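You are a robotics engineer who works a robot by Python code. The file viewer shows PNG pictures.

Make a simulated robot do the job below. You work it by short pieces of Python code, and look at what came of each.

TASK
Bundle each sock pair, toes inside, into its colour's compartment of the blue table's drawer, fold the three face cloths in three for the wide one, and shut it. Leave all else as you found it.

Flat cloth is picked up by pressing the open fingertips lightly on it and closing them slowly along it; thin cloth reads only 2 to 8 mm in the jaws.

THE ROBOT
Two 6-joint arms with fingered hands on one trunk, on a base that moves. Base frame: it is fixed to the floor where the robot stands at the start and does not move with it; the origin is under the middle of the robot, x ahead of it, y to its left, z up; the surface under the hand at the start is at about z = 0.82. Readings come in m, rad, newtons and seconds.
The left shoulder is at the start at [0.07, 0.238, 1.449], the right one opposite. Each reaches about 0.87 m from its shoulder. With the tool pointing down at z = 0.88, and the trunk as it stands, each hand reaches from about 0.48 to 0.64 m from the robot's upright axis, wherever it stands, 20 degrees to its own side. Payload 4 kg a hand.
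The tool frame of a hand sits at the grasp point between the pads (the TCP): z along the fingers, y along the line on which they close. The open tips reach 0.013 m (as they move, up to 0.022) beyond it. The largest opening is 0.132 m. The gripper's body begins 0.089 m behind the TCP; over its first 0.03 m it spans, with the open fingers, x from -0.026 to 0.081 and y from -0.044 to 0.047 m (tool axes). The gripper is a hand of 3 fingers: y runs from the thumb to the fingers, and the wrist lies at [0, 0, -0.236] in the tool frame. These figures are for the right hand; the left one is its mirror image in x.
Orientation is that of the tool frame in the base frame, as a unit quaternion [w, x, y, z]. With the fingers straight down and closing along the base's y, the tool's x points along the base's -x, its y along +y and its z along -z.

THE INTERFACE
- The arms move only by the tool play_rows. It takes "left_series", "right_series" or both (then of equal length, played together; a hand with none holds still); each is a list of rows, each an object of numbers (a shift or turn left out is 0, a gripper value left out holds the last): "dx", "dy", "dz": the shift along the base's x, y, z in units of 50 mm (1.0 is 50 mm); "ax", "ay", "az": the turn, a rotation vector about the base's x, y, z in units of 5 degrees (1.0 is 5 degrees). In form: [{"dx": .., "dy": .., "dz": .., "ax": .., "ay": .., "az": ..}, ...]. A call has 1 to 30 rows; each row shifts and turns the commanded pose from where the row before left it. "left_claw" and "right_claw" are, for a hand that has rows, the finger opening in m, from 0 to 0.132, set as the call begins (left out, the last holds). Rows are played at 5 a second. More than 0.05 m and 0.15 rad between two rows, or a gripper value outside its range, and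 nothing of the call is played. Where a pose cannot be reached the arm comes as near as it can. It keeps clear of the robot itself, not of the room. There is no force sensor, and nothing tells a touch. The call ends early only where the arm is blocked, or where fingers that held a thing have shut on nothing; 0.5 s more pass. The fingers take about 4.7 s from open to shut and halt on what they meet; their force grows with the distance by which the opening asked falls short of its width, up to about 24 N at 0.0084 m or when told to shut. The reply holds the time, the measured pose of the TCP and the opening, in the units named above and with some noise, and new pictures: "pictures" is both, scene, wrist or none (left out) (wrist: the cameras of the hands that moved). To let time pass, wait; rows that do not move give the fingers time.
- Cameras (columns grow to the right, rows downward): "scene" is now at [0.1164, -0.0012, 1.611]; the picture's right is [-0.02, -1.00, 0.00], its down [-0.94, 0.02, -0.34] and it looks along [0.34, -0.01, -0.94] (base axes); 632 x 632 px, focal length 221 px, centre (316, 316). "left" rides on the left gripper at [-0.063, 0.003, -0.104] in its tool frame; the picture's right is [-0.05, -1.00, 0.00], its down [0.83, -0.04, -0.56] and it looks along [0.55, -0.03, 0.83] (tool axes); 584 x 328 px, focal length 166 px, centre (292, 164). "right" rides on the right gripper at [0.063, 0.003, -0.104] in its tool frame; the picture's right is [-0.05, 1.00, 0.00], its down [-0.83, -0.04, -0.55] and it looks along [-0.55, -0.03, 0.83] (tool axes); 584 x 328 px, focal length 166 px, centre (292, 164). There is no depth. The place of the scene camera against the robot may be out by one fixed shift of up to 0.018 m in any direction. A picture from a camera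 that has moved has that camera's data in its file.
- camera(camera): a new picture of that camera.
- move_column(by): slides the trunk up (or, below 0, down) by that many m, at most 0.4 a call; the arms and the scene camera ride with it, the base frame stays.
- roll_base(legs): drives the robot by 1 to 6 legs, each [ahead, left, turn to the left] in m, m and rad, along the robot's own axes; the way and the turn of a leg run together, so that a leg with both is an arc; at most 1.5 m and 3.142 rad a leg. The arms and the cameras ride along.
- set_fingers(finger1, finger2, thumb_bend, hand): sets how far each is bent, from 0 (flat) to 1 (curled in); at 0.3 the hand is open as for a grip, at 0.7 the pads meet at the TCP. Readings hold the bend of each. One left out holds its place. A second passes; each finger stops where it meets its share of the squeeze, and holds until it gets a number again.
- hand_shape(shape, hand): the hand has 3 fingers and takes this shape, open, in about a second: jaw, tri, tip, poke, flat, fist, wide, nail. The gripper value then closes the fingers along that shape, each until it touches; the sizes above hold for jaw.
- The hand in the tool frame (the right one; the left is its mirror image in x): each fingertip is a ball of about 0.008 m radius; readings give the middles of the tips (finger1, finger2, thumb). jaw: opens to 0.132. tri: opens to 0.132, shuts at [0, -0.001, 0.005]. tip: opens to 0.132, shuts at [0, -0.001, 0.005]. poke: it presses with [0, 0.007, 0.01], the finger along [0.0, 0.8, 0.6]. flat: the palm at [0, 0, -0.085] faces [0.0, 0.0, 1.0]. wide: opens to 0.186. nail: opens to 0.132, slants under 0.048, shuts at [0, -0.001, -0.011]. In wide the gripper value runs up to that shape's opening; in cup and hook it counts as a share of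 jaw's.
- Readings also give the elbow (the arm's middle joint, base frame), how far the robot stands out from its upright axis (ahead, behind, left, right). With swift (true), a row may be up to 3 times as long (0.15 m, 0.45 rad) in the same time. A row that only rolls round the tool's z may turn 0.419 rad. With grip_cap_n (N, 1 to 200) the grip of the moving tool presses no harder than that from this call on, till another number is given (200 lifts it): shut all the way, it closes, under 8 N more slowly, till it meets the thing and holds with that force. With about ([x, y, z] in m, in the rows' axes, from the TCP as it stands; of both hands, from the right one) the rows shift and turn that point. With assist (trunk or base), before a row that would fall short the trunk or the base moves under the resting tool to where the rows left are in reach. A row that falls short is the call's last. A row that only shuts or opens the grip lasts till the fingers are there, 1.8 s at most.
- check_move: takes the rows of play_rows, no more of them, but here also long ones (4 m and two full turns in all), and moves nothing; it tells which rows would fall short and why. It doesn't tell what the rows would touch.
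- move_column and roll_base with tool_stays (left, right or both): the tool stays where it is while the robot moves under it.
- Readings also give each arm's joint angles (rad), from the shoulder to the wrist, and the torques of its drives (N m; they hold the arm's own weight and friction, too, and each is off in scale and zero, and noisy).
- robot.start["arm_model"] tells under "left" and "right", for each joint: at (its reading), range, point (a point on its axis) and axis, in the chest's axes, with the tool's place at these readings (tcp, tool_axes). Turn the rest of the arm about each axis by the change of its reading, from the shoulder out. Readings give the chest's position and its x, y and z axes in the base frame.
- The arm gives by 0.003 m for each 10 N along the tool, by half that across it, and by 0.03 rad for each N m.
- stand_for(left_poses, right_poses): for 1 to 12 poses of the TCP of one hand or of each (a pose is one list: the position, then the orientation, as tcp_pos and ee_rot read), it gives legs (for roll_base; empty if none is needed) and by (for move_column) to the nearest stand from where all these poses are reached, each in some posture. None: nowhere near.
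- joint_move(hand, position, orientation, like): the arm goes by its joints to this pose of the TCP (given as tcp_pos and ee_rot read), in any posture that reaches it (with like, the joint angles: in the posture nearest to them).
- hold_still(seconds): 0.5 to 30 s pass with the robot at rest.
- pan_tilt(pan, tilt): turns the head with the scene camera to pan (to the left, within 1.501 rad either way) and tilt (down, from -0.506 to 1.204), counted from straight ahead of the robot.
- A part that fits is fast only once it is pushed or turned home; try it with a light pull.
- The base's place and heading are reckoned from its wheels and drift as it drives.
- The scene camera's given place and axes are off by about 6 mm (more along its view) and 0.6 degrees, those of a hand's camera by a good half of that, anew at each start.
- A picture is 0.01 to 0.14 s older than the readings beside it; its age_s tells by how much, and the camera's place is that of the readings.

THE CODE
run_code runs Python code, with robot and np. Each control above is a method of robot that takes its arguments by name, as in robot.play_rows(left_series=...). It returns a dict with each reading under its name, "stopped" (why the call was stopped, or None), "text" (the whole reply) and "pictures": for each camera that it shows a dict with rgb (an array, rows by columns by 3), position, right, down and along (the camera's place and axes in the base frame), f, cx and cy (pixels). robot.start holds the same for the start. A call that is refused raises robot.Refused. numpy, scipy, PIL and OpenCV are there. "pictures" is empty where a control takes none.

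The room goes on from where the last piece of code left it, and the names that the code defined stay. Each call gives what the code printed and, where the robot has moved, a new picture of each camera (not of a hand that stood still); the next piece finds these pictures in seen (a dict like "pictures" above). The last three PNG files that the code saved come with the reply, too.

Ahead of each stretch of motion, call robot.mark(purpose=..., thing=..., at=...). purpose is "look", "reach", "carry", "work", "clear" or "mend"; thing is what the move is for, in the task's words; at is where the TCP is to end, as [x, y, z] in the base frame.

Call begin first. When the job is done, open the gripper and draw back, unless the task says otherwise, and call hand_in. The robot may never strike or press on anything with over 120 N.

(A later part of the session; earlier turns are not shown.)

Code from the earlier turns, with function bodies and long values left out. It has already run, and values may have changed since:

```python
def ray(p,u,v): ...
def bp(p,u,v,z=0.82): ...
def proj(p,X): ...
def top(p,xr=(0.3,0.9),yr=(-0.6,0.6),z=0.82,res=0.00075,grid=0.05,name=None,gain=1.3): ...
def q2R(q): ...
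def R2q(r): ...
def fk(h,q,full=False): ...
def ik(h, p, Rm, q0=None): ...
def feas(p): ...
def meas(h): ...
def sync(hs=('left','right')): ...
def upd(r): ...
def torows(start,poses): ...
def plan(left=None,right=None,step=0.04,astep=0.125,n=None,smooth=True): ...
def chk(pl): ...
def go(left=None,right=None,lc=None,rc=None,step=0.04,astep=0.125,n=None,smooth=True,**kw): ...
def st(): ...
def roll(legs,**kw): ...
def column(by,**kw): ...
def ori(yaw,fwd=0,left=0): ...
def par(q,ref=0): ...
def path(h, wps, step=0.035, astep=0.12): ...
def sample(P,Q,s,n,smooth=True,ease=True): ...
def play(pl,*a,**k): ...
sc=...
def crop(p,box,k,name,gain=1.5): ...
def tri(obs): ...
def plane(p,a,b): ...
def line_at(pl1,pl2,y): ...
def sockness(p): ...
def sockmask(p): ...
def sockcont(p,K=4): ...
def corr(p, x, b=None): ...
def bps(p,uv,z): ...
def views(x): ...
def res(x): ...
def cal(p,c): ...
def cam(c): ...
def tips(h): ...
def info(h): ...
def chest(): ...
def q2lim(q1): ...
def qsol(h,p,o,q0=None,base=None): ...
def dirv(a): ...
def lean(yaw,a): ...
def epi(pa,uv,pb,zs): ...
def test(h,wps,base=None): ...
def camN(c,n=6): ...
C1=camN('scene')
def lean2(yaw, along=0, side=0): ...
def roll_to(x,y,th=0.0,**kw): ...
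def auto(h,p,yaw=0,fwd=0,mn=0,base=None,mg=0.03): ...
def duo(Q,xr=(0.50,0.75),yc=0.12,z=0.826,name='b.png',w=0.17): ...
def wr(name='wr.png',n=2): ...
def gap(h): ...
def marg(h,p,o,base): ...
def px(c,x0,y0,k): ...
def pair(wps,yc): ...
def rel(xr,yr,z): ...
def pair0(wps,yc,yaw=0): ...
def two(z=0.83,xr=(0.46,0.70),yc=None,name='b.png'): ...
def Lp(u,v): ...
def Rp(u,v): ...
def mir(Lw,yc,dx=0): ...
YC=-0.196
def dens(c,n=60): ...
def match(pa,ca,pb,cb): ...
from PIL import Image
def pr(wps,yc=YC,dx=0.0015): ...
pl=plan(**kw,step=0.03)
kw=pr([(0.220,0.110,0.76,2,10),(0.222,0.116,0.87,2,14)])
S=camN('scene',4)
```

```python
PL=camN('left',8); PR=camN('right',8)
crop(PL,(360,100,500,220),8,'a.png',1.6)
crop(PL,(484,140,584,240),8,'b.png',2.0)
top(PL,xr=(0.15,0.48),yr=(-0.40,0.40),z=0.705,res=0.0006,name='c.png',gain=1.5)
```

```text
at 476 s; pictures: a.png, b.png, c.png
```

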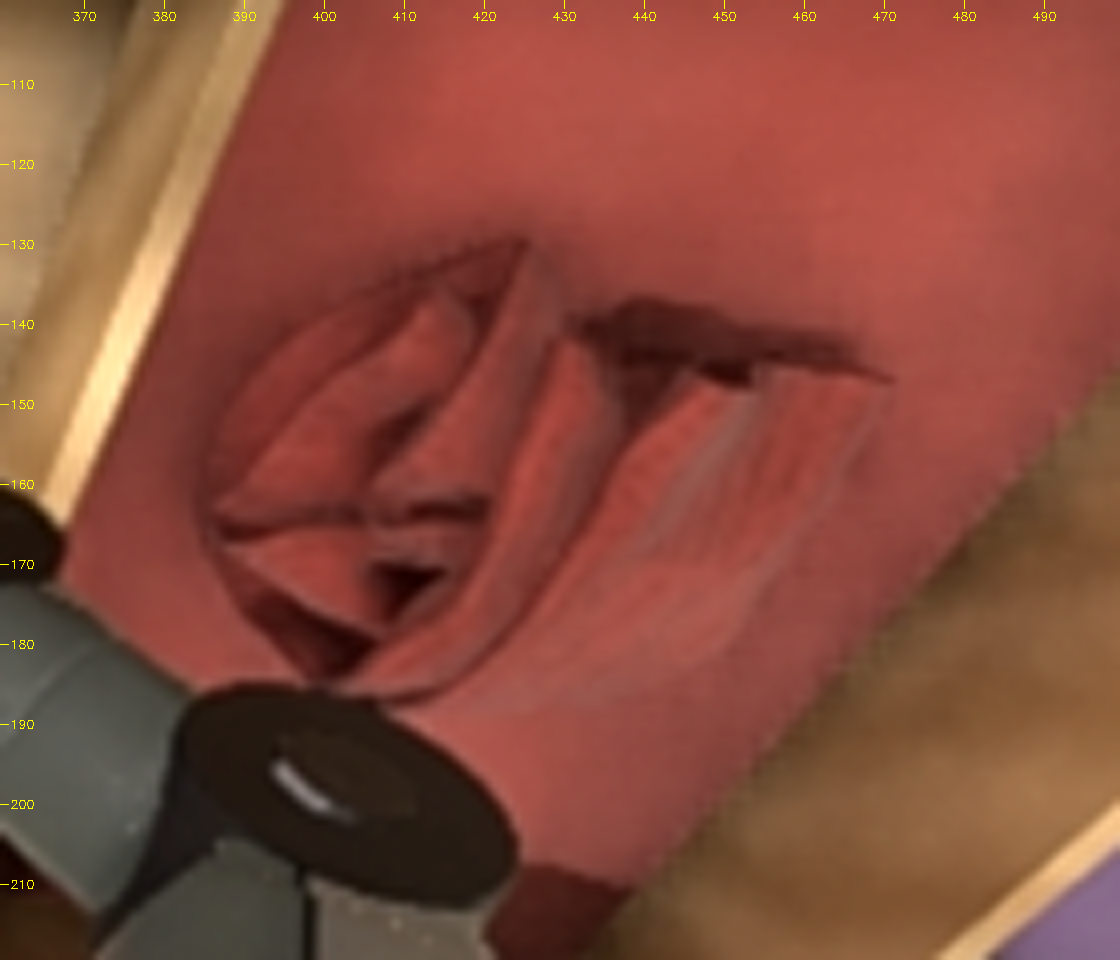

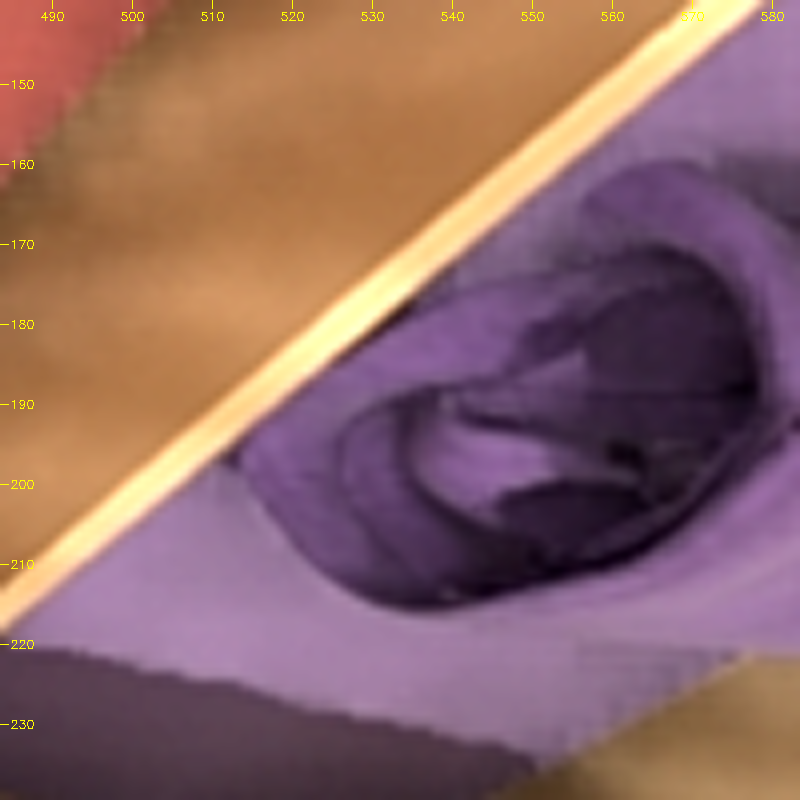

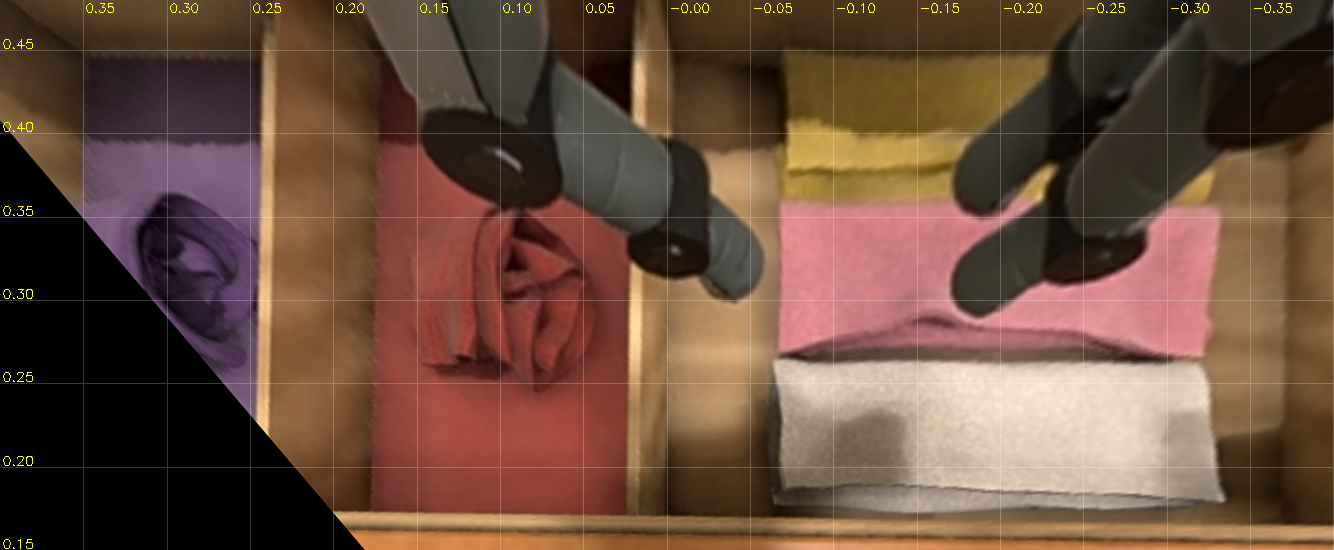

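```python
for bx in (-0.184,-0.22,-0.25,-0.28):
    b=(bx,-0.205,0,1.316)
    print('base',bx)
    for p,o in [((0.30,0.13,0.86),(0,0,0)),((0.30,0.13,0.86),(0,10,0)),((0.30,0.10,0.86),(-45,10,0)),((0.09,0.015,0.78),(0,47,0)),((0.11,0.015,0.736),(0,47,0)),((0.25,0.015,0.736),(0,47,0)),((0.379,0.015,0.736),(0,47,0))]:
        print('  ',p,o,np.round(marg('left',p,o,b),3))
```

```text
base -0.184
   (0.3, 0.13, 0.86) (0, 0, 0) [ 0.46  1.63 -1.88  0.  ]
   (0.3, 0.13, 0.86) (0, 10, 0) [ 0.509  1.78  -1.71   0.   ]
   (0.3, 0.1, 0.86) (-45, 10, 0) [ 0.409  1.81  -1.75   0.   ]
   (0.09, 0.015, 0.78) (0, 47, 0) [ 0.06  2.07 -0.31  0.  ]
   (0.11, 0.015, 0.736) (0, 47, 0) [ 0.081  1.88  -0.25   0.   ]
   (0.25, 0.015, 0.736) (0, 47, 0) [ 0.094  1.71  -0.47   0.   ]
   (0.379, 0.015, 0.736) (0, 47, 0) [ 0.117  1.38  -0.53   0.   ]
base -0.22
   (0.3, 0.13, 0.86) (0, 0, 0) [ 0.439  1.48  -1.85   0.   ]
   (0.3, 0.13, 0.86) (0, 10, 0) [ 0.459  1.64  -1.7    0.   ]
   (0.3, 0.1, 0.86) (-45, 10, 0) [ 0.369  1.67  -1.72   0.   ]
   (0.09, 0.015, 0.78) (0, 47, 0) [ 0.061  2.05  -0.39   0.   ]
   (0.11, 0.015, 0.736) (0, 47, 0) [ 0.082  1.86  -0.32   0.   ]
   (0.25, 0.015, 0.736) (0, 47, 0) [ 0.105  1.64  -0.5    0.   ]
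   (0.379, 0.015, 0.736) (0, 47, 0) [ 0.118  1.25  -0.51   0.   ]
base -0.25
   (0.3, 0.13, 0.86) (0, 0, 0) [ 0.437  1.33  -1.8    0.   ]
   (0.3, 0.13, 0.86) (0, 10, 0) [ 0.438  1.52  -1.67   0.   ]
   (0.3, 0.1, 0.86) (-45, 10, 0) [ 0.355  1.54  -1.69   0.   ]
   (0.09, 0.015, 0.78) (0, 47, 0) [ 0.072  2.02  -0.45   0.   ]
   (0.11, 0.015, 0.736) (0, 47, 0) [ 0.083  1.83  -0.37   0.   ]
   (0.25, 0.015, 0.736) (0, 47, 0) [ 0.106  1.57  -0.52   0.   ]
   (0.379, 0.015, 0.736) (0, 47, 0) [ 0.119  1.12  -0.49   0.   ]
base -0.28
   (0.3, 0.13, 0.86) (0, 0, 0) [ 0.45  1.16 -1.75  0.  ]
   (0.3, 0.13, 0.86) (0, 10, 0) [ 0.435  1.38  -1.64   0.   ]
   (0.3, 0.1, 0.86) (-45, 10, 0) [ 0.362  1.4   -1.65   0.   ]
   (0.09, 0.015, 0.78) (0, 47, 0) [ 0.073  1.99  -0.51   0.   ]
   (0.11, 0.015, 0.736) (0, 47, 0) [ 0.093  1.79  -0.42   0.   ]
   (0.25, 0.015, 0.736) (0, 47, 0) [ 0.107  1.49  -0.53   0.   ]
   (0.379, 0.015, 0.736) (0, 47, 0) [ 0.13  0.96 -0.45  0.  ]
at 476 s; pictures: none, as the robot has not moved
```

```python
robot.mark(purpose='reach',thing='drawer handle',at=[0.11,0.015,0.736])
r=roll_to(-0.25,-0.205,0.0)
st()
robot.mark(purpose='look',thing='red sock pair',at=[0.305,0.125,0.85])
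wp=[((0.315,0.02,0.875),(-45,6,-6)),((0.305,0.125,0.85),(0,10,0))]
print(chk(plan(left=wp)))
r=go(left=wp,step=0.04)
st()
PL=camN('left',8)
crop(PL,(170,0,420,200),5,'a.png',1.6)
top(PL,xr=(0.2,0.42),yr=(0.0,0.40),z=0.715,res=0.0003,name='c.png',gain=1.7)
```

```text
left tcp [ 0.3273 -0.0848  0.87  ] err mm [0. 0. 0.] rot err 0.0 w 0.0452 q [0.52, -0.147, 0.0, 1.285, 0.113, -1.751, -1.478]
right tcp [ 0.3241 -0.317   0.8697] err mm [0. 0. 0.] rot err 0.0 w 0.0456 q [0.515, -0.152, 0.0, 1.292, 0.113, -1.758, -1.478]
base [-0.2499, -0.2021, 0.003] chest [-0.2479, -0.2021, 1.3161] t 478.1
True
left tcp [0.3053 0.1258 0.8498] err mm [ 0.3  0.8 -0.2] rot err 0.003 w 0.0452 q [0.335, 0.239, 0.0, 1.491, 0.234, -1.649, -0.019]
right tcp [ 0.3241 -0.3162  0.8697] err mm [0.  0.8 0. ] rot err 0.002 w 0.0456 q [0.517, -0.15, 0.0, 1.286, 0.113, -1.754, -1.478]
base [-0.25, -0.202, 0.003] chest [-0.2485, -0.2012, 1.3161] t 481.4
at 481 s; pictures: scene, right, left, a.png, c.png
```

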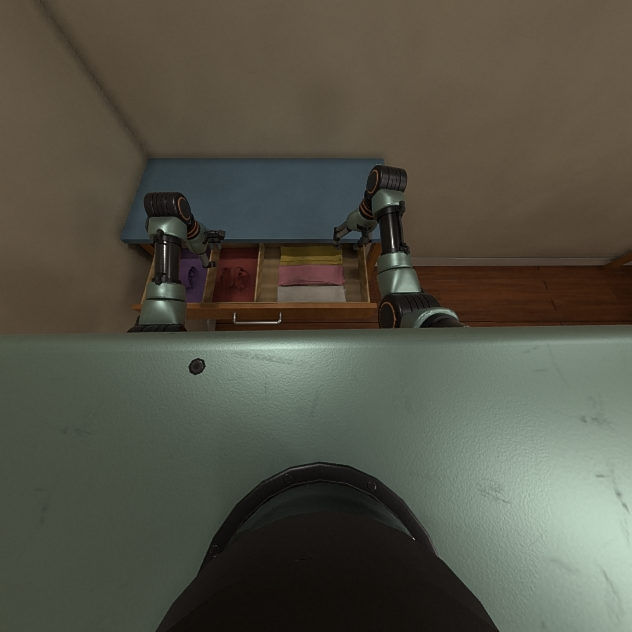

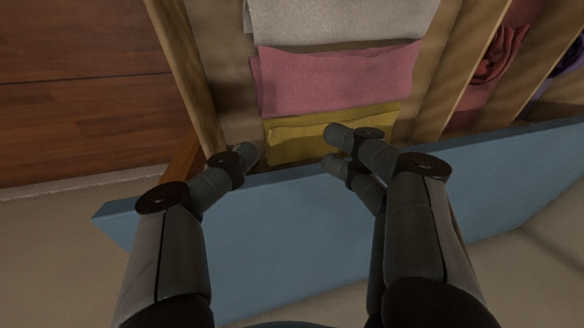

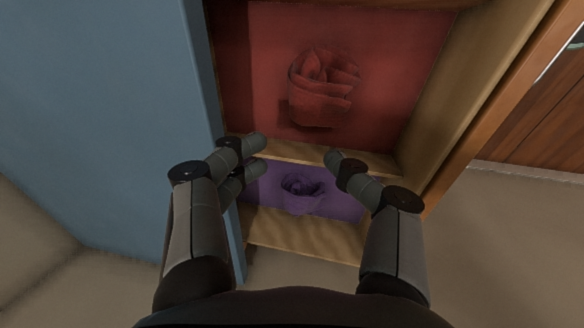

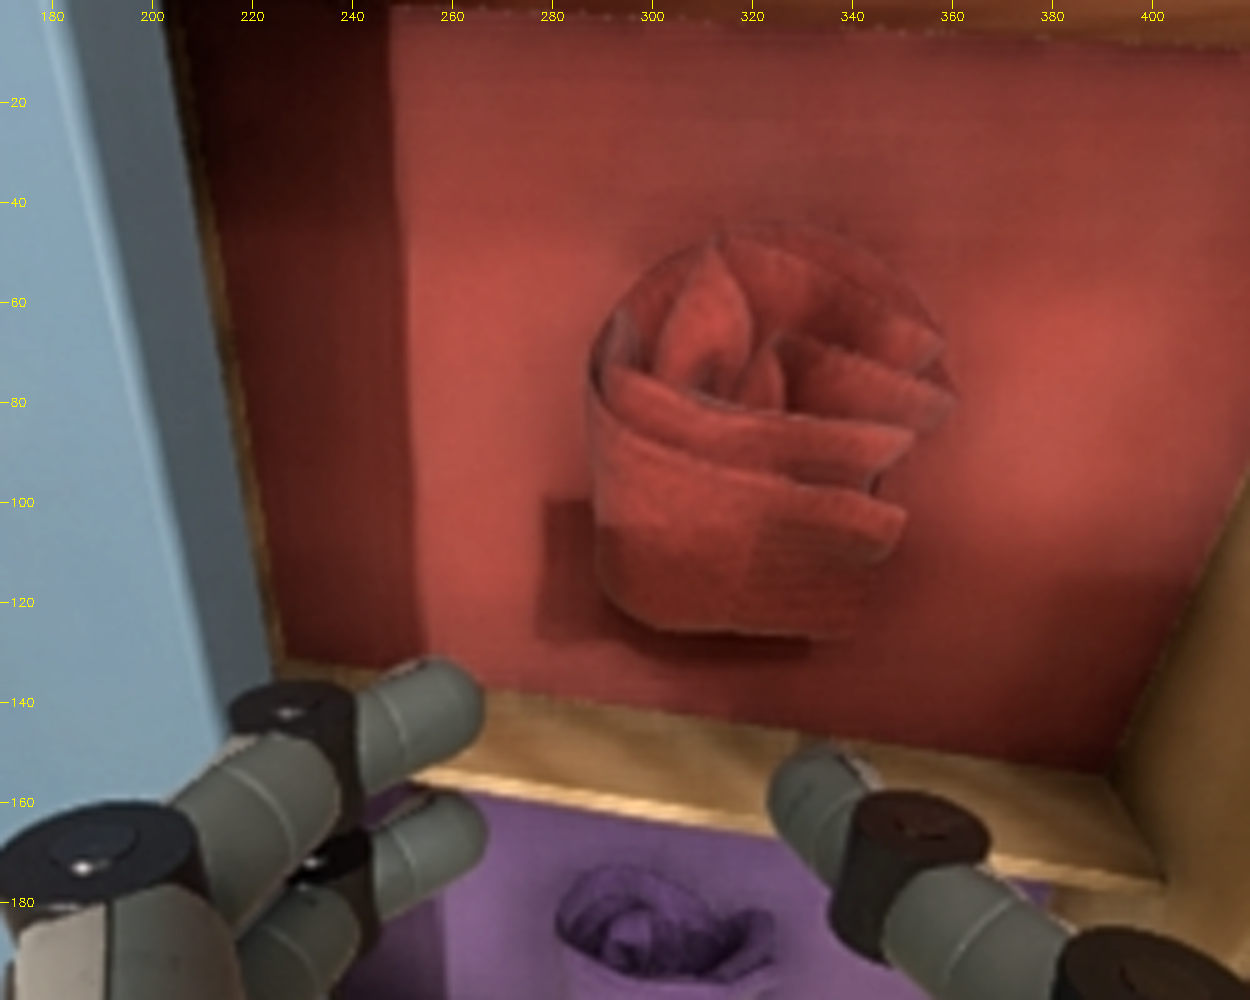

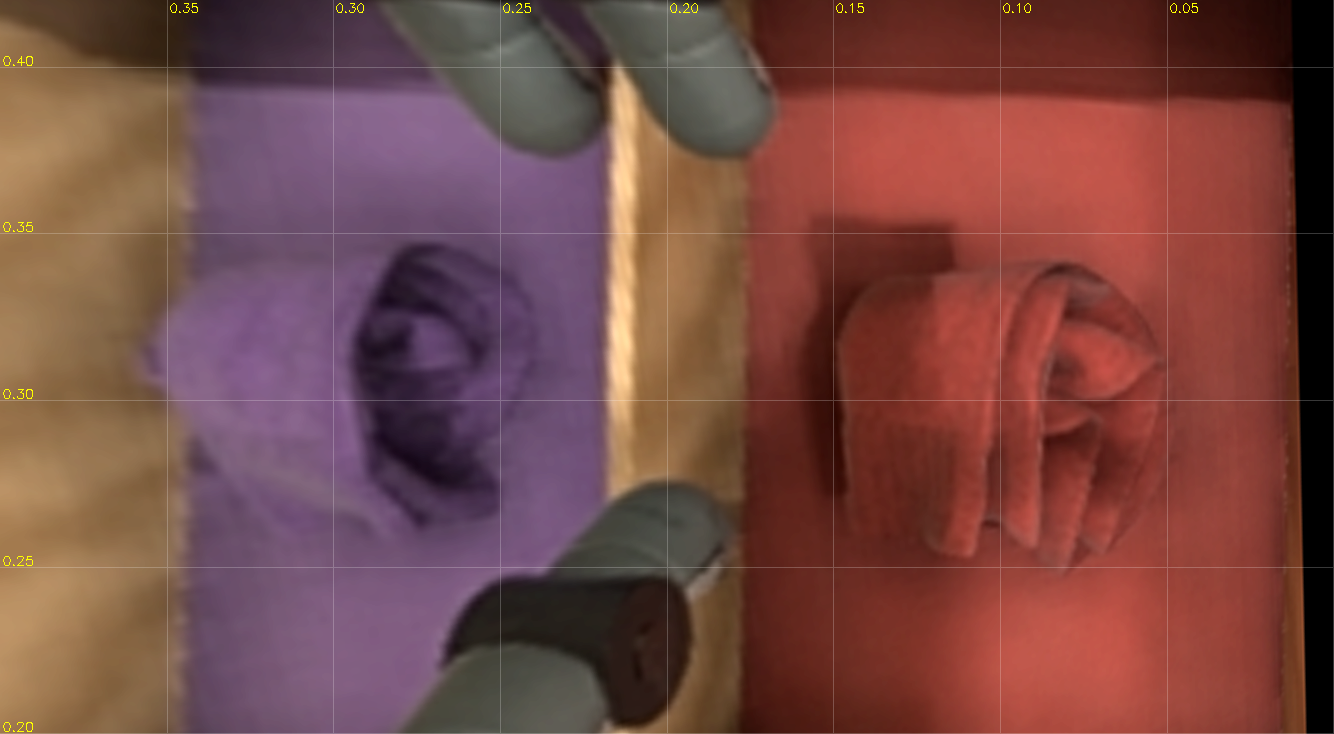

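```python
def fakecam(h,p,o):
    Rm=ori(*o); Rm=Rm.as_matrix() if hasattr(Rm,'as_matrix') else Rm
    # use current relation between tool and camera
    return Rm
pm,Rm_=meas('left')[:2]
Rc=Rm_.as_matrix() if hasattr(Rm_,'as_matrix') else Rm_
print(pm,type(Rm_))
def fake(p,o):
    Rm=ori(*o); Rm=Rm.as_matrix() if hasattr(Rm,'as_matrix') else Rm
    T=Rm@Rc.T
    d=dict(PL)
    d['position']=np.array(p)+T@(np.array(PL['position'])-pm)
    for k in ('right','down','along'): d[k]=T@np.array(PL[k])
    return d
V1=fake((0.2237,-0.08,0.8699),(-90,2,-14)); V2=fake((0.221,-0.0859,0.7225),(-90,2,-9))
print(V1['position'],PL['position'])
for n,a,b in [('toe tip',(312,49),(387,167)),('up cuff -y',(350,102),(449,147)),('low cuff -y',(352,86),(432,141)),('fold1',(361,78),(426,130)),('fold2',(358,68),(414,136)),('up cuff +y',(340,127),(471,147)),('far fold',(288,74),(401,186))]:
    print(n,tri([(PL,*a),(V1,*b)]))
PR=camN('right',8)
crop(PR,(460,10,584,100),9,'b.png',2.0)
crop(PL,(275,35,375,140),11,'a.png',2.0)
```

```text
[0.3053 0.1258 0.8498] <class 'scipy.spatial.transform._rotation.Rotation'>
[ 0.1522 -0.0603  0.9735] [0.2925 0.0578 0.9568]
toe tip (array([0.3136, 0.0521, 0.709 ]), [[-0.7, -1.2], [1.6, -0.6]])
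up cuff -y (array([0.2561, 0.1065, 0.725 ]), [[-0.1, -0.2], [0.5, -0.1]])
low cuff -y (array([0.2562, 0.0897, 0.7126]), [[-0.0, 0.0], [0.0, 0.0]])
fold1 (array([0.2455, 0.0809, 0.7006]), [[0.0, 0.0], [-0.0, 0.0]])
fold2 (array([0.254 , 0.0687, 0.7062]), [[-0.4, -0.9], [1.5, -0.5]])
up cuff +y (array([0.2592, 0.1474, 0.7045]), [[-0.3, -0.7], [2.0, -0.3]])
far fold (array([0.3394, 0.0805, 0.7214]), [[-0.4, -0.5], [1.0, -0.3]])
at 481 s; pictures: b.png, a.png
```

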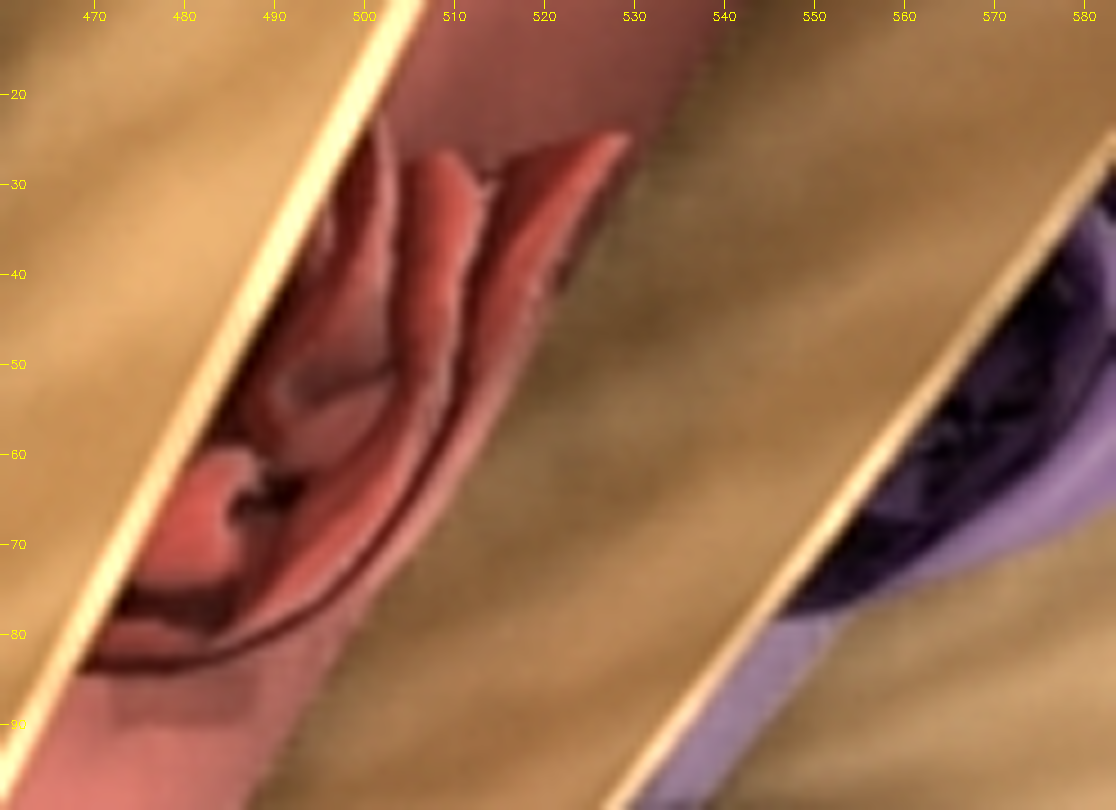

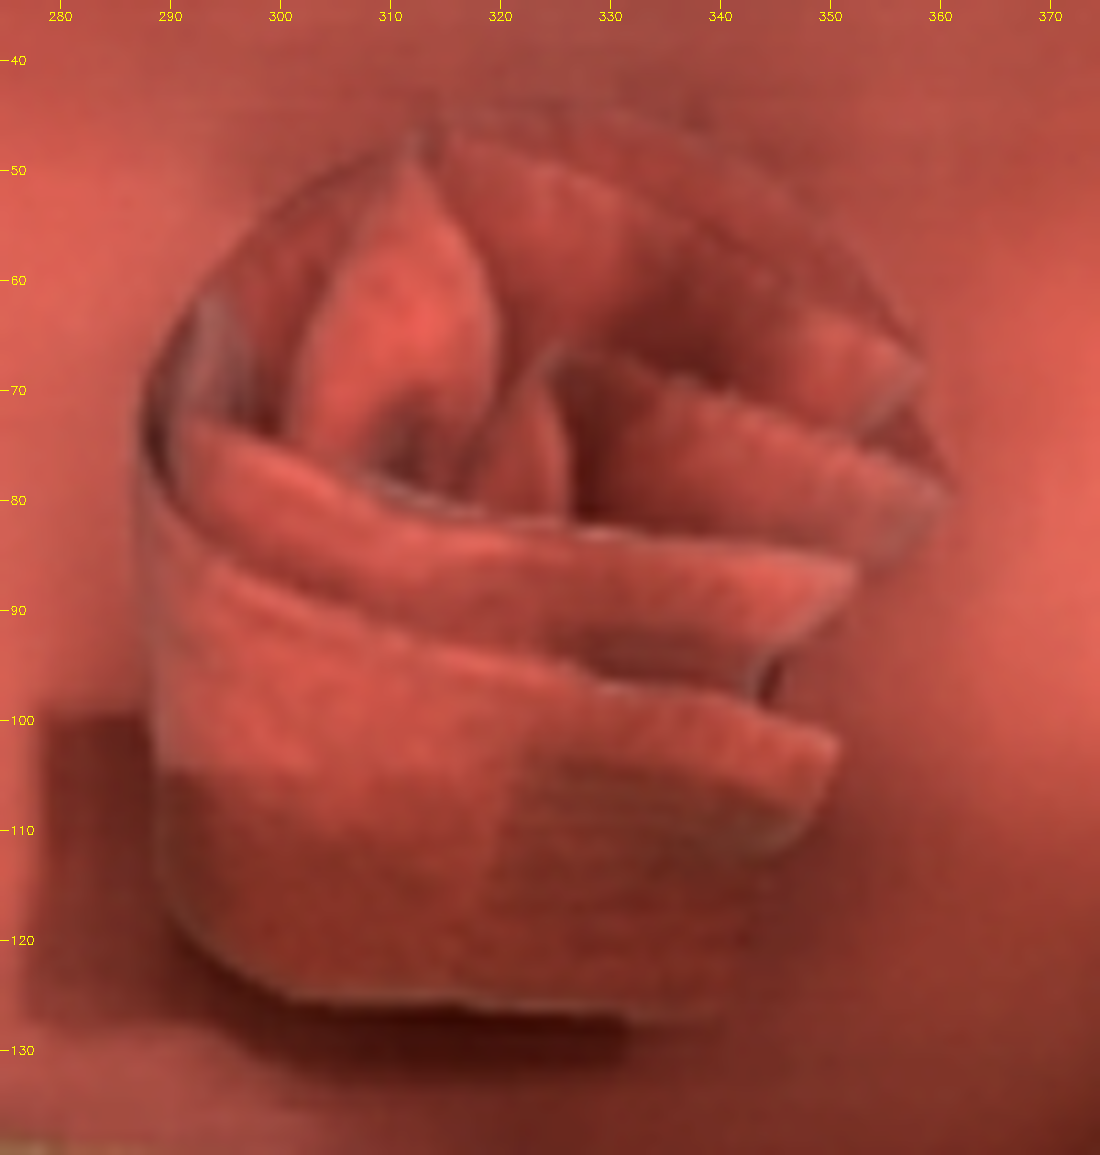

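```python
g=dict(globals())
L=[]
for k,v in g.items():
    if isinstance(v,dict) and 'rgb' in v:
        L.append(k); print(k,v['rgb'].shape,np.round(v['position'],3),np.round(v['along'],2))
import os,glob
print([(f,int(os.path.getmtime(f))%100000) for f in sorted(glob.glob('*.png'),key=os.path.getmtime)])
```

```text
S (632, 632, 3) [-0.253 -0.198  1.474] [ 0.34 -0.01 -0.94]
sc (632, 632, 3) [ 0.114 -0.002  1.611] [ 0.34 -0.01 -0.94]
sc5 (632, 632, 3) [-0.081 -0.213  1.467] [ 0.35 -0.01 -0.94]
C1 (632, 632, 3) [ 0.131 -0.244  1.542] [ 0.35 -0.02 -0.94]
L (328, 584, 3) [0.529 0.241 0.993] [ 0.55 -0.12 -0.82]
PL (328, 584, 3) [0.292 0.058 0.957] [ 0.12  0.56 -0.82]
PR (328, 584, 3) [ 0.26  -0.338  0.965] [ 0.58  0.17 -0.8 ]
S0 (632, 632, 3) [-0.167 -0.194  1.474] [ 0.34 -0.01 -0.94]
S1 (632, 632, 3) [-0.167 -0.194  1.474] [ 0.34 -0.01 -0.94]
PL0 (328, 584, 3) [ 0.337 -0.119  1.07 ] [-0.03  0.37 -0.93]
PR0 (328, 584, 3) [ 0.332 -0.274  1.061] [-0.03 -0.37 -0.93]
S2 (632, 632, 3) [ 0.098 -0.241  1.474] [ 0.34 -0.01 -0.94]
PL1 (328, 584, 3) [ 0.602 -0.166  1.07 ] [-0.03  0.37 -0.93]
PR1 (328, 584, 3) [ 0.597 -0.322  1.061] [-0.03 -0.37 -0.93]
PL2 (328, 584, 3) [ 0.57  -0.151  0.982] [ 0.12  0.47 -0.88]
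PLa (328, 584, 3) [ 0.628 -0.106  1.111] [-0.03 -0.56 -0.83]
PRa (328, 584, 3) [ 0.582 -0.212  1.286] [ 0.61 -0.28 -0.74]
Sa (632, 632, 3) [ 0.153 -0.107  1.474] [ 0.35 -0.01 -0.94]
Sw (632, 632, 3) [-0.189 -0.191  1.474] [ 0.34 -0.02 -0.94]
PLw0 (328, 584, 3) [ 0.196 -0.054  1.037] [ 0.69 -0.21 -0.7 ]
PRw0 (328, 584, 3) [ 0.203 -0.338  1.03 ] [ 0.69  0.21 -0.7 ]
Sw1 (632, 632, 3) [-0.025 -0.383  1.474] [ 0.35 -0.01 -0.94]
PLw1 (328, 584, 3) [ 0.359 -0.245  1.038] [ 0.69 -0.21 -0.69]
PRw1 (328, 584, 3) [ 0.368 -0.529  1.031] [ 0.69  0.22 -0.69]
A (328, 584, 3) [ 0.359 -0.245  1.038] [ 0.69 -0.21 -0.69]
Bq (328, 584, 3) [ 0.368 -0.529  1.031] [ 0.69  0.22 -0.69]
PLw2 (328, 584, 3) [ 0.465 -0.245  1.037] [ 0.69 -0.2  -0.7 ]
PRw2 (328, 584, 3) [ 0.476 -0.528  1.03 ] [ 0.68  0.22 -0.69]
PRw3 (328, 584, 3) [ 0.573 -0.453  0.99 ] [-0.03 -0.49 -0.87]
PRb (328, 584, 3) [ 0.562 -0.458  1.   ] [ 0.01 -0.4  -0.92]
Sh (632, 632, 3) [ 0.104 -0.133  1.474] [ 0.34 -0.01 -0.94]
PLh (328, 584, 3) [ 0.625 -0.07   1.121] [-0.03 -0.56 -0.83]
PRh (328, 584, 3) [ 0.582 -0.212  1.286] [ 0.61 -0.28 -0.74]
V1 (328, 584, 3) [ 0.152 -0.06   0.974] [ 0.58 -0.17 -0.79]
V2 (328, 584, 3) [ 0.149 -0.075  0.827] [ 0.58 -0.1  -0.81]
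[('sc.png', 33543), ('seq.png', 35108), ('top.png', 35406), ('wr.png', 35454), ('s.png', 36086), ('w.png', 36206), ('c.png', 36300), ('b.png', 36353), ('a.png', 36353)]
at 481 s; pictures: none, as the robot has not moved
```

```python
top(sc,xr=(0.38,0.82),yr=(-0.1,0.5),z=0.822,res=0.0006,name='a.png',gain=1.6)
Image.fromarray(np.clip(L['rgb']*1.6,0,255).astype('uint8')).resize((1168,656),Image.BICUBIC).save('b.png') if isinstance(L,dict) else None
print(type(L))
Lp=g['L']
Image.fromarray(np.clip(Lp['rgb']*1.6,0,255).astype('uint8')).resize((1168,656),Image.BICUBIC).save('b.png')
top(C1,xr=(0.38,0.82),yr=(-0.1,0.5),z=0.822,res=0.0006,name='c.png',gain=1.6)
```

```text
<class 'list'>
at 481 s; pictures: a.png, b.png, c.png
```

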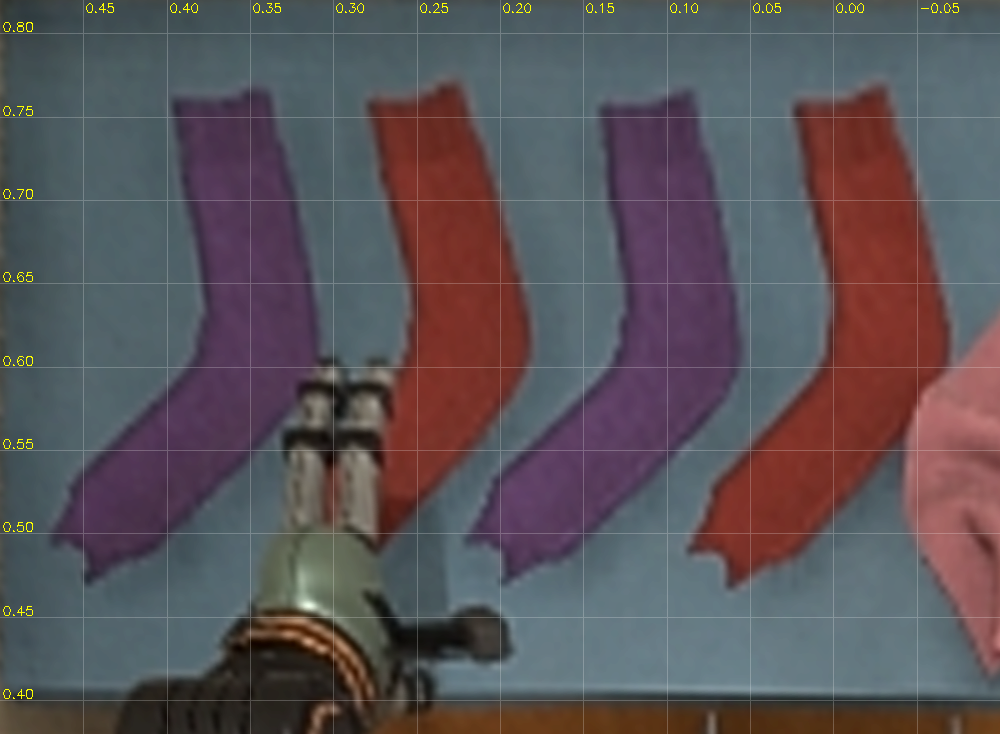

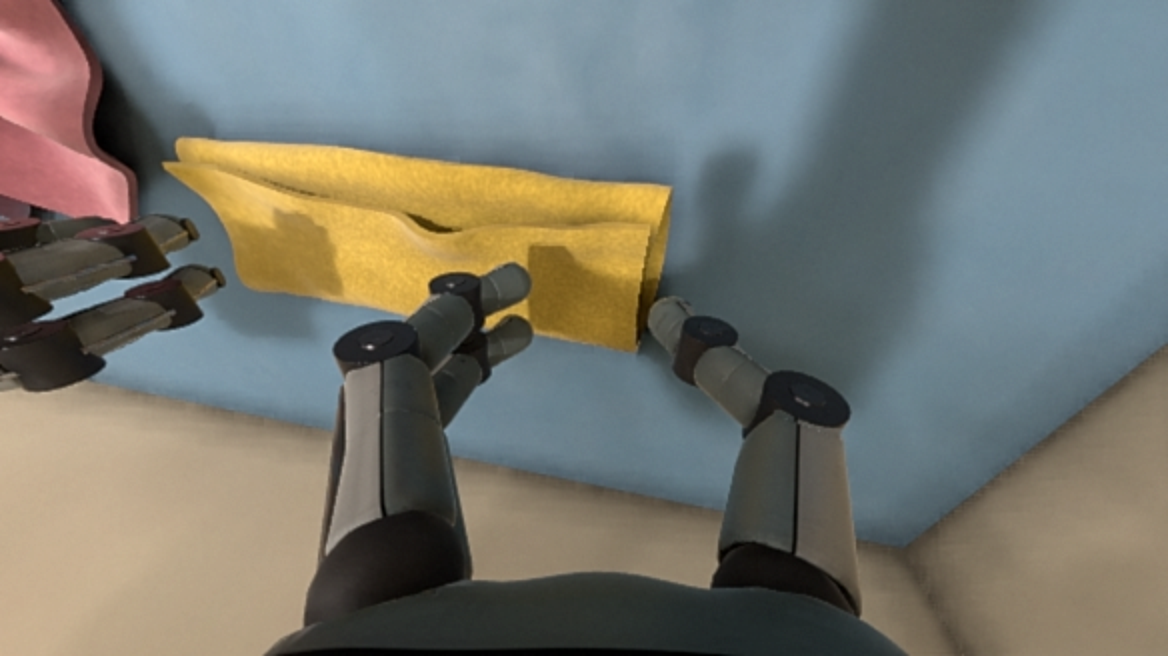

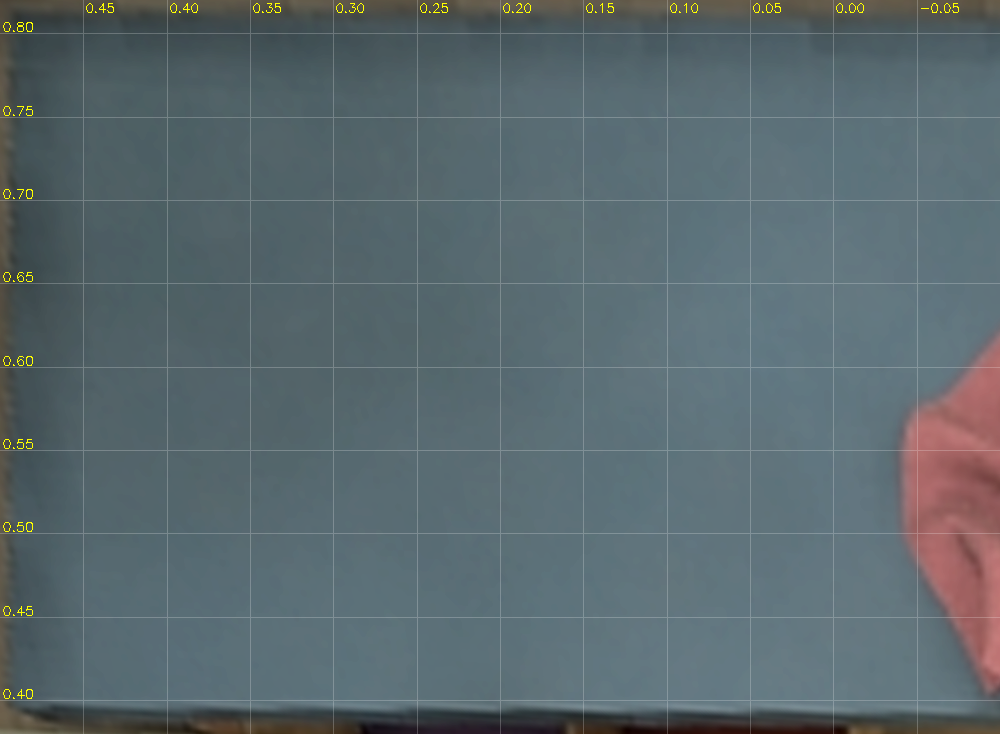

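View /tmp

```text
4.0K	/tmp
```

```python
def curve3(Pa,ptsa,Pb,ptsb,zs=np.arange(0.69,0.76,0.0005)):
    pb=np.array(ptsb,float); dense=np.vstack([np.linspace(pb[i],pb[i+1],30) for i in range(len(pb)-1)])
    for u,v in ptsa:
        best=None
        for z in zs:
            X=bp(Pa,u,v,z); q=np.array(proj(Pb,X))[:2]
            d=np.min(np.linalg.norm(dense-q,axis=1))
            if best is None or d<best[0]: best=(d,X)
        print((u,v),np.round(best[1],4),round(best[0],2))
print('upper cuff -y edge')
curve3(PL,[(349,101),(338,98),(326,96),(314,93),(303,90),(294,86)],PR,[(529,24),(522,33),(515,45),(510,57),(503,68),(494,77),(484,82),(470,83)])
print('lower cuff -y edge')
curve3(PL,[(351,86),(338,84),(326,83),(314,81),(303,77),(294,72)],PR,[(509,27),(509,35),(508,45),(507,55),(501,65),(492,74),(484,80)])
for y in (0.125,0.09,0.05):
    for fw in (0,5,10):
        print(y,fw,np.round(marg('left',(0.295,y,0.73),(0,fw,0),(-0.25,-0.202,0.003,1.316)),3))
print(tips('left'))
print('divider', bp(PL,300,4,0.688), bp(PL,400,11,0.688))
```

```text
upper cuff -y edge
(349, 101) [0.2578 0.1051 0.7275] 0.1
(338, 98) [0.2721 0.1027 0.728 ] 0.12
(326, 96) [0.2874 0.1012 0.7305] 0.11
(314, 93) [0.3027 0.0987 0.7325] 0.16
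(303, 90) [0.317  0.0966 0.731 ] 0.07
(294, 86) [0.33   0.0941 0.7235] 0.14
lower cuff -y edge
(351, 86) [0.2582 0.0891 0.718 ] 0.17
(338, 84) [0.2753 0.0869 0.7275] 0.21
(326, 83) [0.2899 0.086  0.7345] 0.07
(314, 81) [0.3043 0.0849 0.735 ] 0.13
(303, 77) [0.3183 0.0821 0.731 ] 0.18
(294, 72) [0.3302 0.0777 0.7285] 1.66
0.125 0 [ 0.37  0.91 -1.4   0.  ]
0.125 5 [ 0.354  1.04  -1.35   0.   ]
0.125 10 [ 0.343  1.14  -1.29   0.   ]
0.09 0 [ 0.303  0.94  -1.41   0.   ]
0.09 5 [ 0.291  1.07  -1.37   0.   ]
0.09 10 [ 0.27  1.17 -1.3   0.  ]
0.05 0 [ 0.224  0.96  -1.42   0.   ]
0.05 5 [ 0.209  1.09  -1.37   0.   ]
0.05 10 [ 0.19  1.18 -1.31  0.  ]
[[0.3355 0.1139 0.8502]
 [0.3352 0.1382 0.8498]
 [0.276  0.1249 0.84  ]]
divider [0.334  0.0095 0.688 ] [0.2199 0.0127 0.688 ]
at 481 s; pictures: none, as the robot has not moved
```

```python
robot.mark(purpose='mend',thing='red sock pair',at=[0.297,0.095,0.731])
r=go(left=[((0.298,0.123,0.77),(0,4,0)),((0.297,0.121,0.731),(0,3,0))],lc=0.025,step=0.025)
st(); print(tips('left'))
A1=camN('left',4)
crop(A1,(170,20,420,220),4,'a.png',1.7)
r=go(left=[((0.297,0.096,0.731),(0,3,0))],n=5,smooth=False)
st()
A2=camN('left',4)
crop(A2,(170,20,420,220),4,'b.png',1.7)
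```

```text
left tcp [0.2969 0.1215 0.7304] err mm [-0.1  0.5 -0.6] rot err 0.004 w 0.0239 q [0.421, 0.168, 0.0, 1.007, 0.161, -1.379, -0.089]
right tcp [ 0.3241 -0.3162  0.8697] err mm [0.  0.8 0. ] rot err 0.002 w 0.0456 q [0.517, -0.152, 0.0, 1.288, 0.113, -1.756, -1.478]
base [-0.25, -0.202, 0.003] chest [-0.2483, -0.2013, 1.3162] t 483.0
[[0.3176 0.1098 0.7269]
 [0.3175 0.1343 0.7269]
 [0.2761 0.1211 0.7253]]
left tcp [0.2972 0.0967 0.7311] err mm [0.2 0.7 0.1] rot err 0.003 w 0.0239 q [0.412, 0.12, 0.0, 1.035, 0.117, -1.391, -0.061]
right tcp [ 0.3241 -0.3163  0.8697] err mm [0.  0.7 0. ] rot err 0.002 w 0.0456 q [0.517, -0.15, 0.0, 1.288, 0.113, -1.756, -1.478]
base [-0.25, -0.202, 0.003] chest [-0.2484, -0.2014, 1.3162] t 484.6
at 485 s; pictures: scene, left, a.png, b.png
```

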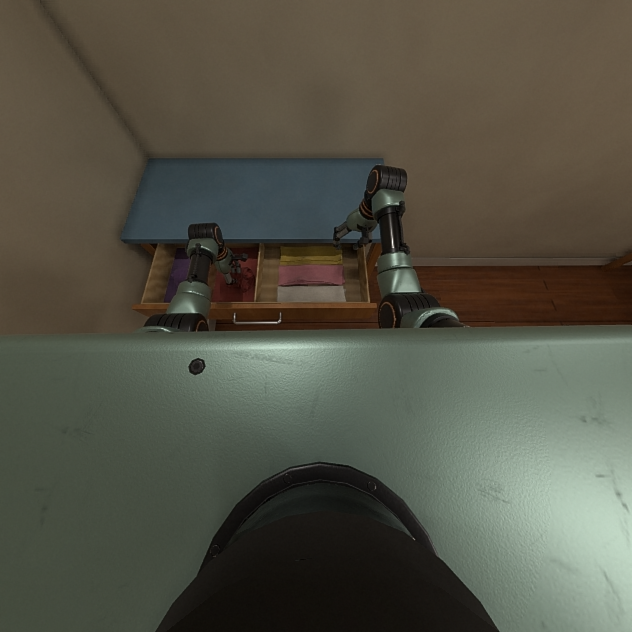

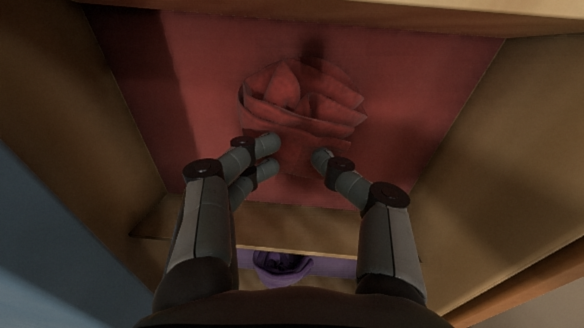

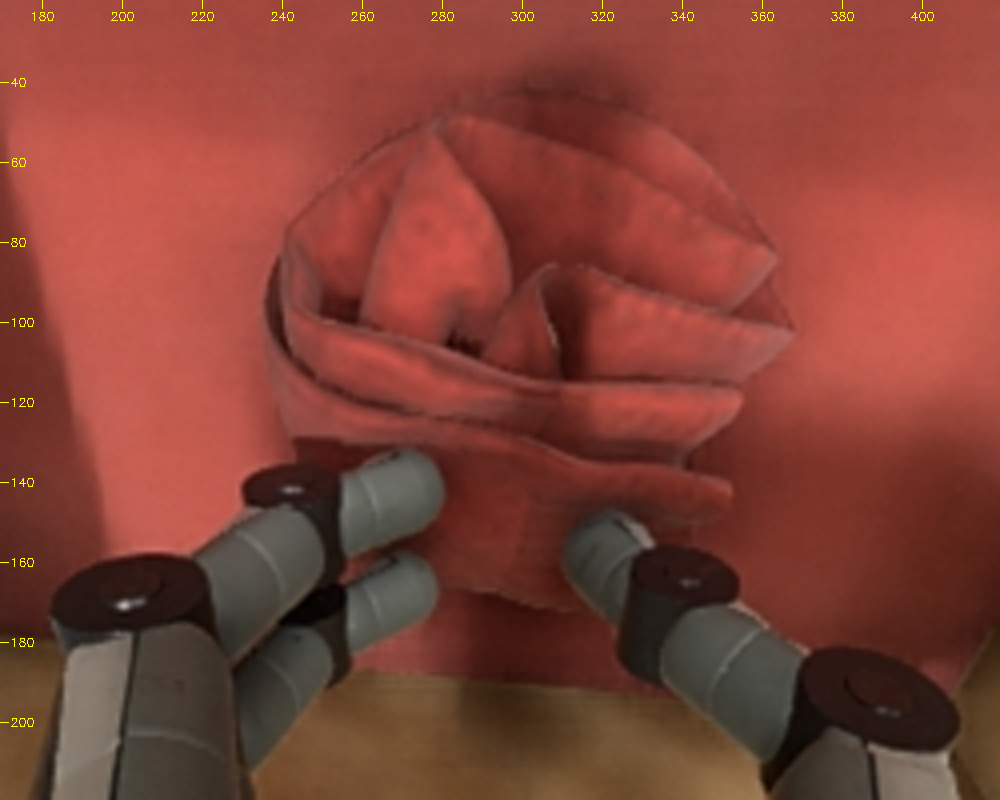

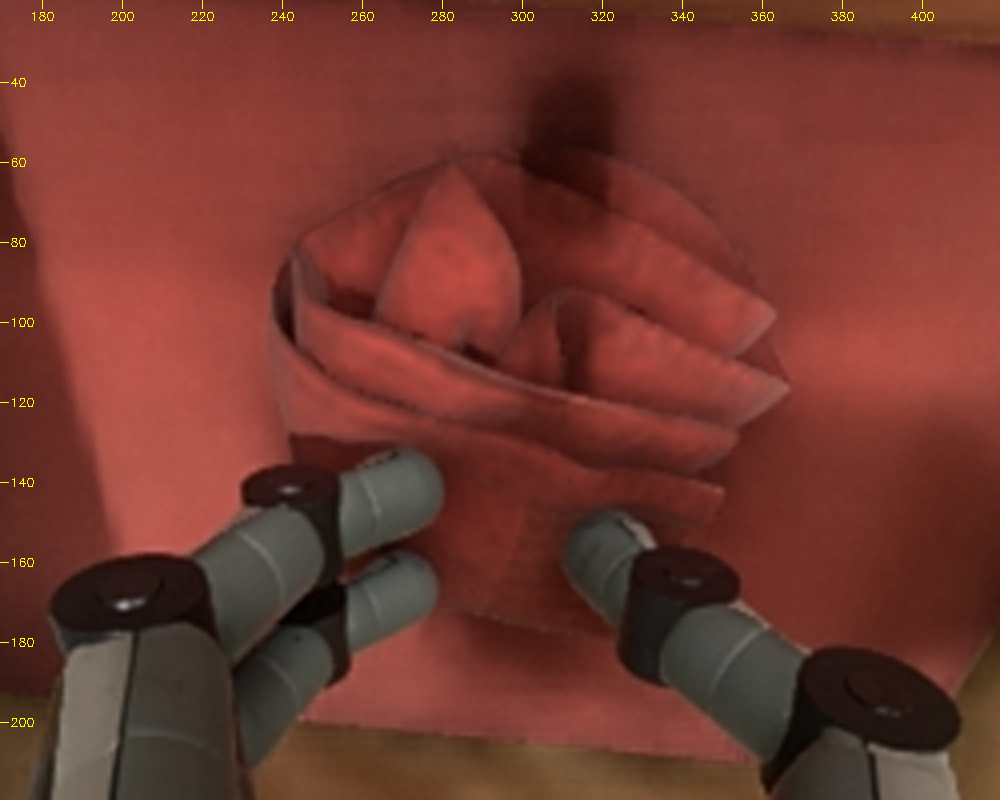

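```python
robot.mark(purpose='mend',thing='red sock pair',at=[0.298,0.055,0.732])
r=go(left=[((0.298,0.056,0.732),(0,3,0))],n=7,smooth=False)
st()
A3=camN('left',4)
crop(A3,(170,20,420,220),4,'b.png',1.9)
```

```text
left tcp [0.2984 0.0565 0.7322] err mm [0.4 0.5 0.2] rot err 0.004 w 0.0239 q [0.408, 0.042, 0.0, 1.052, 0.04, -1.403, -0.019]
right tcp [ 0.324  -0.3165  0.8697] err mm [-0.1  0.5  0. ] rot err 0.0 w 0.0456 q [0.517, -0.152, 0.0, 1.288, 0.113, -1.756, -1.478]
base [-0.25, -0.202, 0.003] chest [-0.2485, -0.2017, 1.3162] t 486.7
at 487 s; pictures: scene, left, b.png
```

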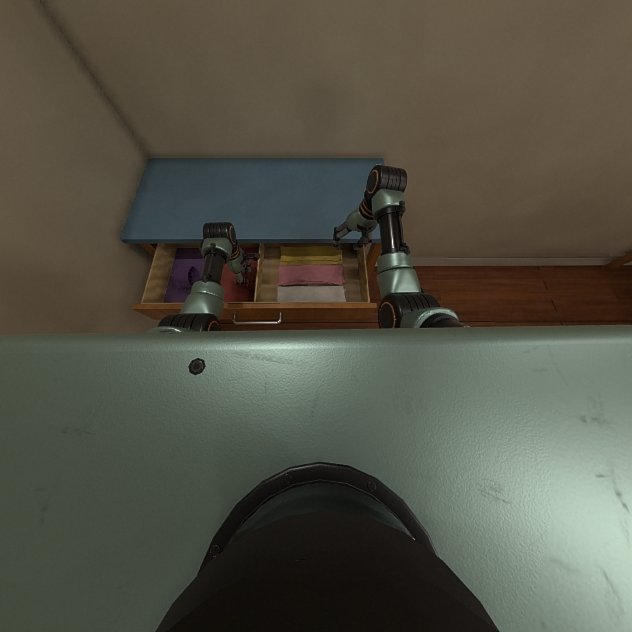

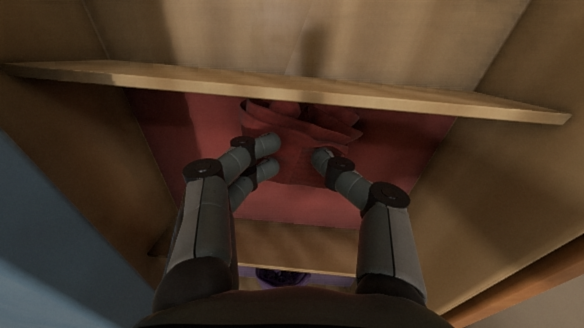

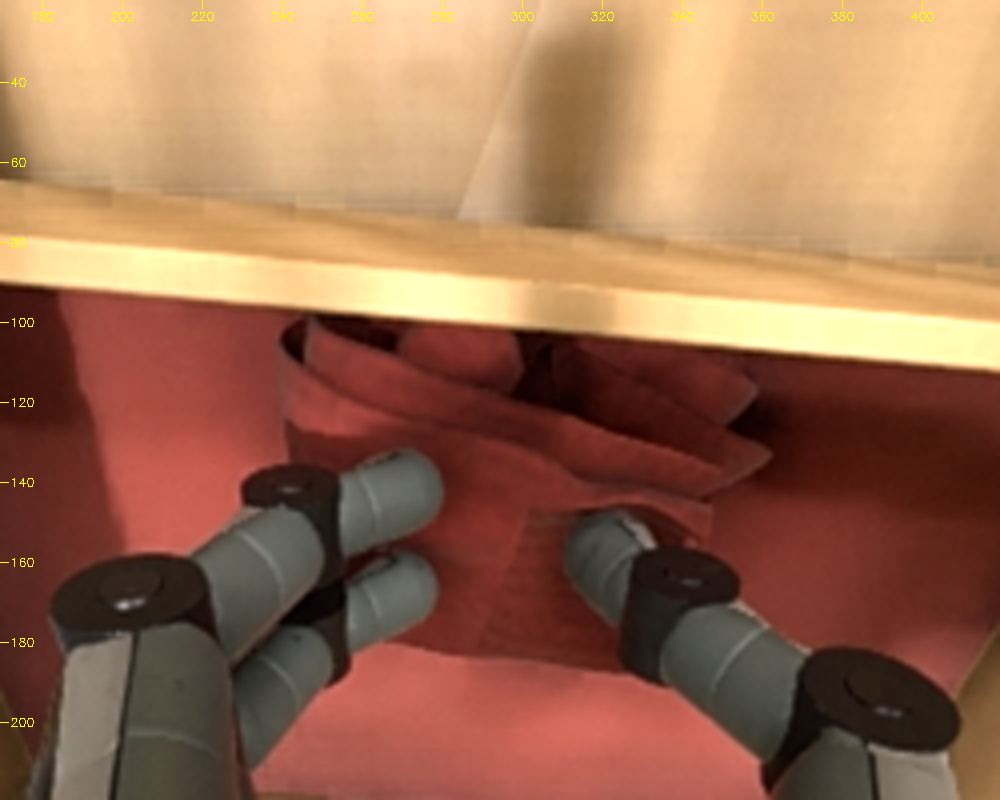

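```python
print(np.round(marg('left',(0.298,0.042,0.731),(0,3,-12),(-0.25,-0.202,0.003,1.316)),3))
robot.mark(purpose='mend',thing='red sock pair',at=[0.298,0.042,0.730])
r=go(left=[((0.298,0.042,0.730),(0,3,-13))],n=5,smooth=False)
st(); print(tips('left'))
A4=camN('left',4)
crop(A4,(170,20,420,220),4,'b.png',2.0)
```

```text
[ 0.295  0.98  -1.38   0.   ]
left tcp [0.2983 0.0425 0.7305] err mm [0.3 0.5 0.5] rot err 0.004 w 0.0239 q [0.428, 0.113, 0.0, 0.991, 0.335, -1.386, -0.101]
right tcp [ 0.3239 -0.3163  0.8698] err mm [-0.2  0.7  0.1] rot err 0.003 w 0.0456 q [0.517, -0.15, 0.0, 1.288, 0.113, -1.756, -1.478]
base [-0.25, -0.202, 0.003] chest [-0.2486, -0.2013, 1.3162] t 488.2
[[0.3189 0.0301 0.7297]
 [0.319  0.054  0.7242]
 [0.2775 0.0412 0.7257]]
at 488 s; pictures: scene, left, b.png
```

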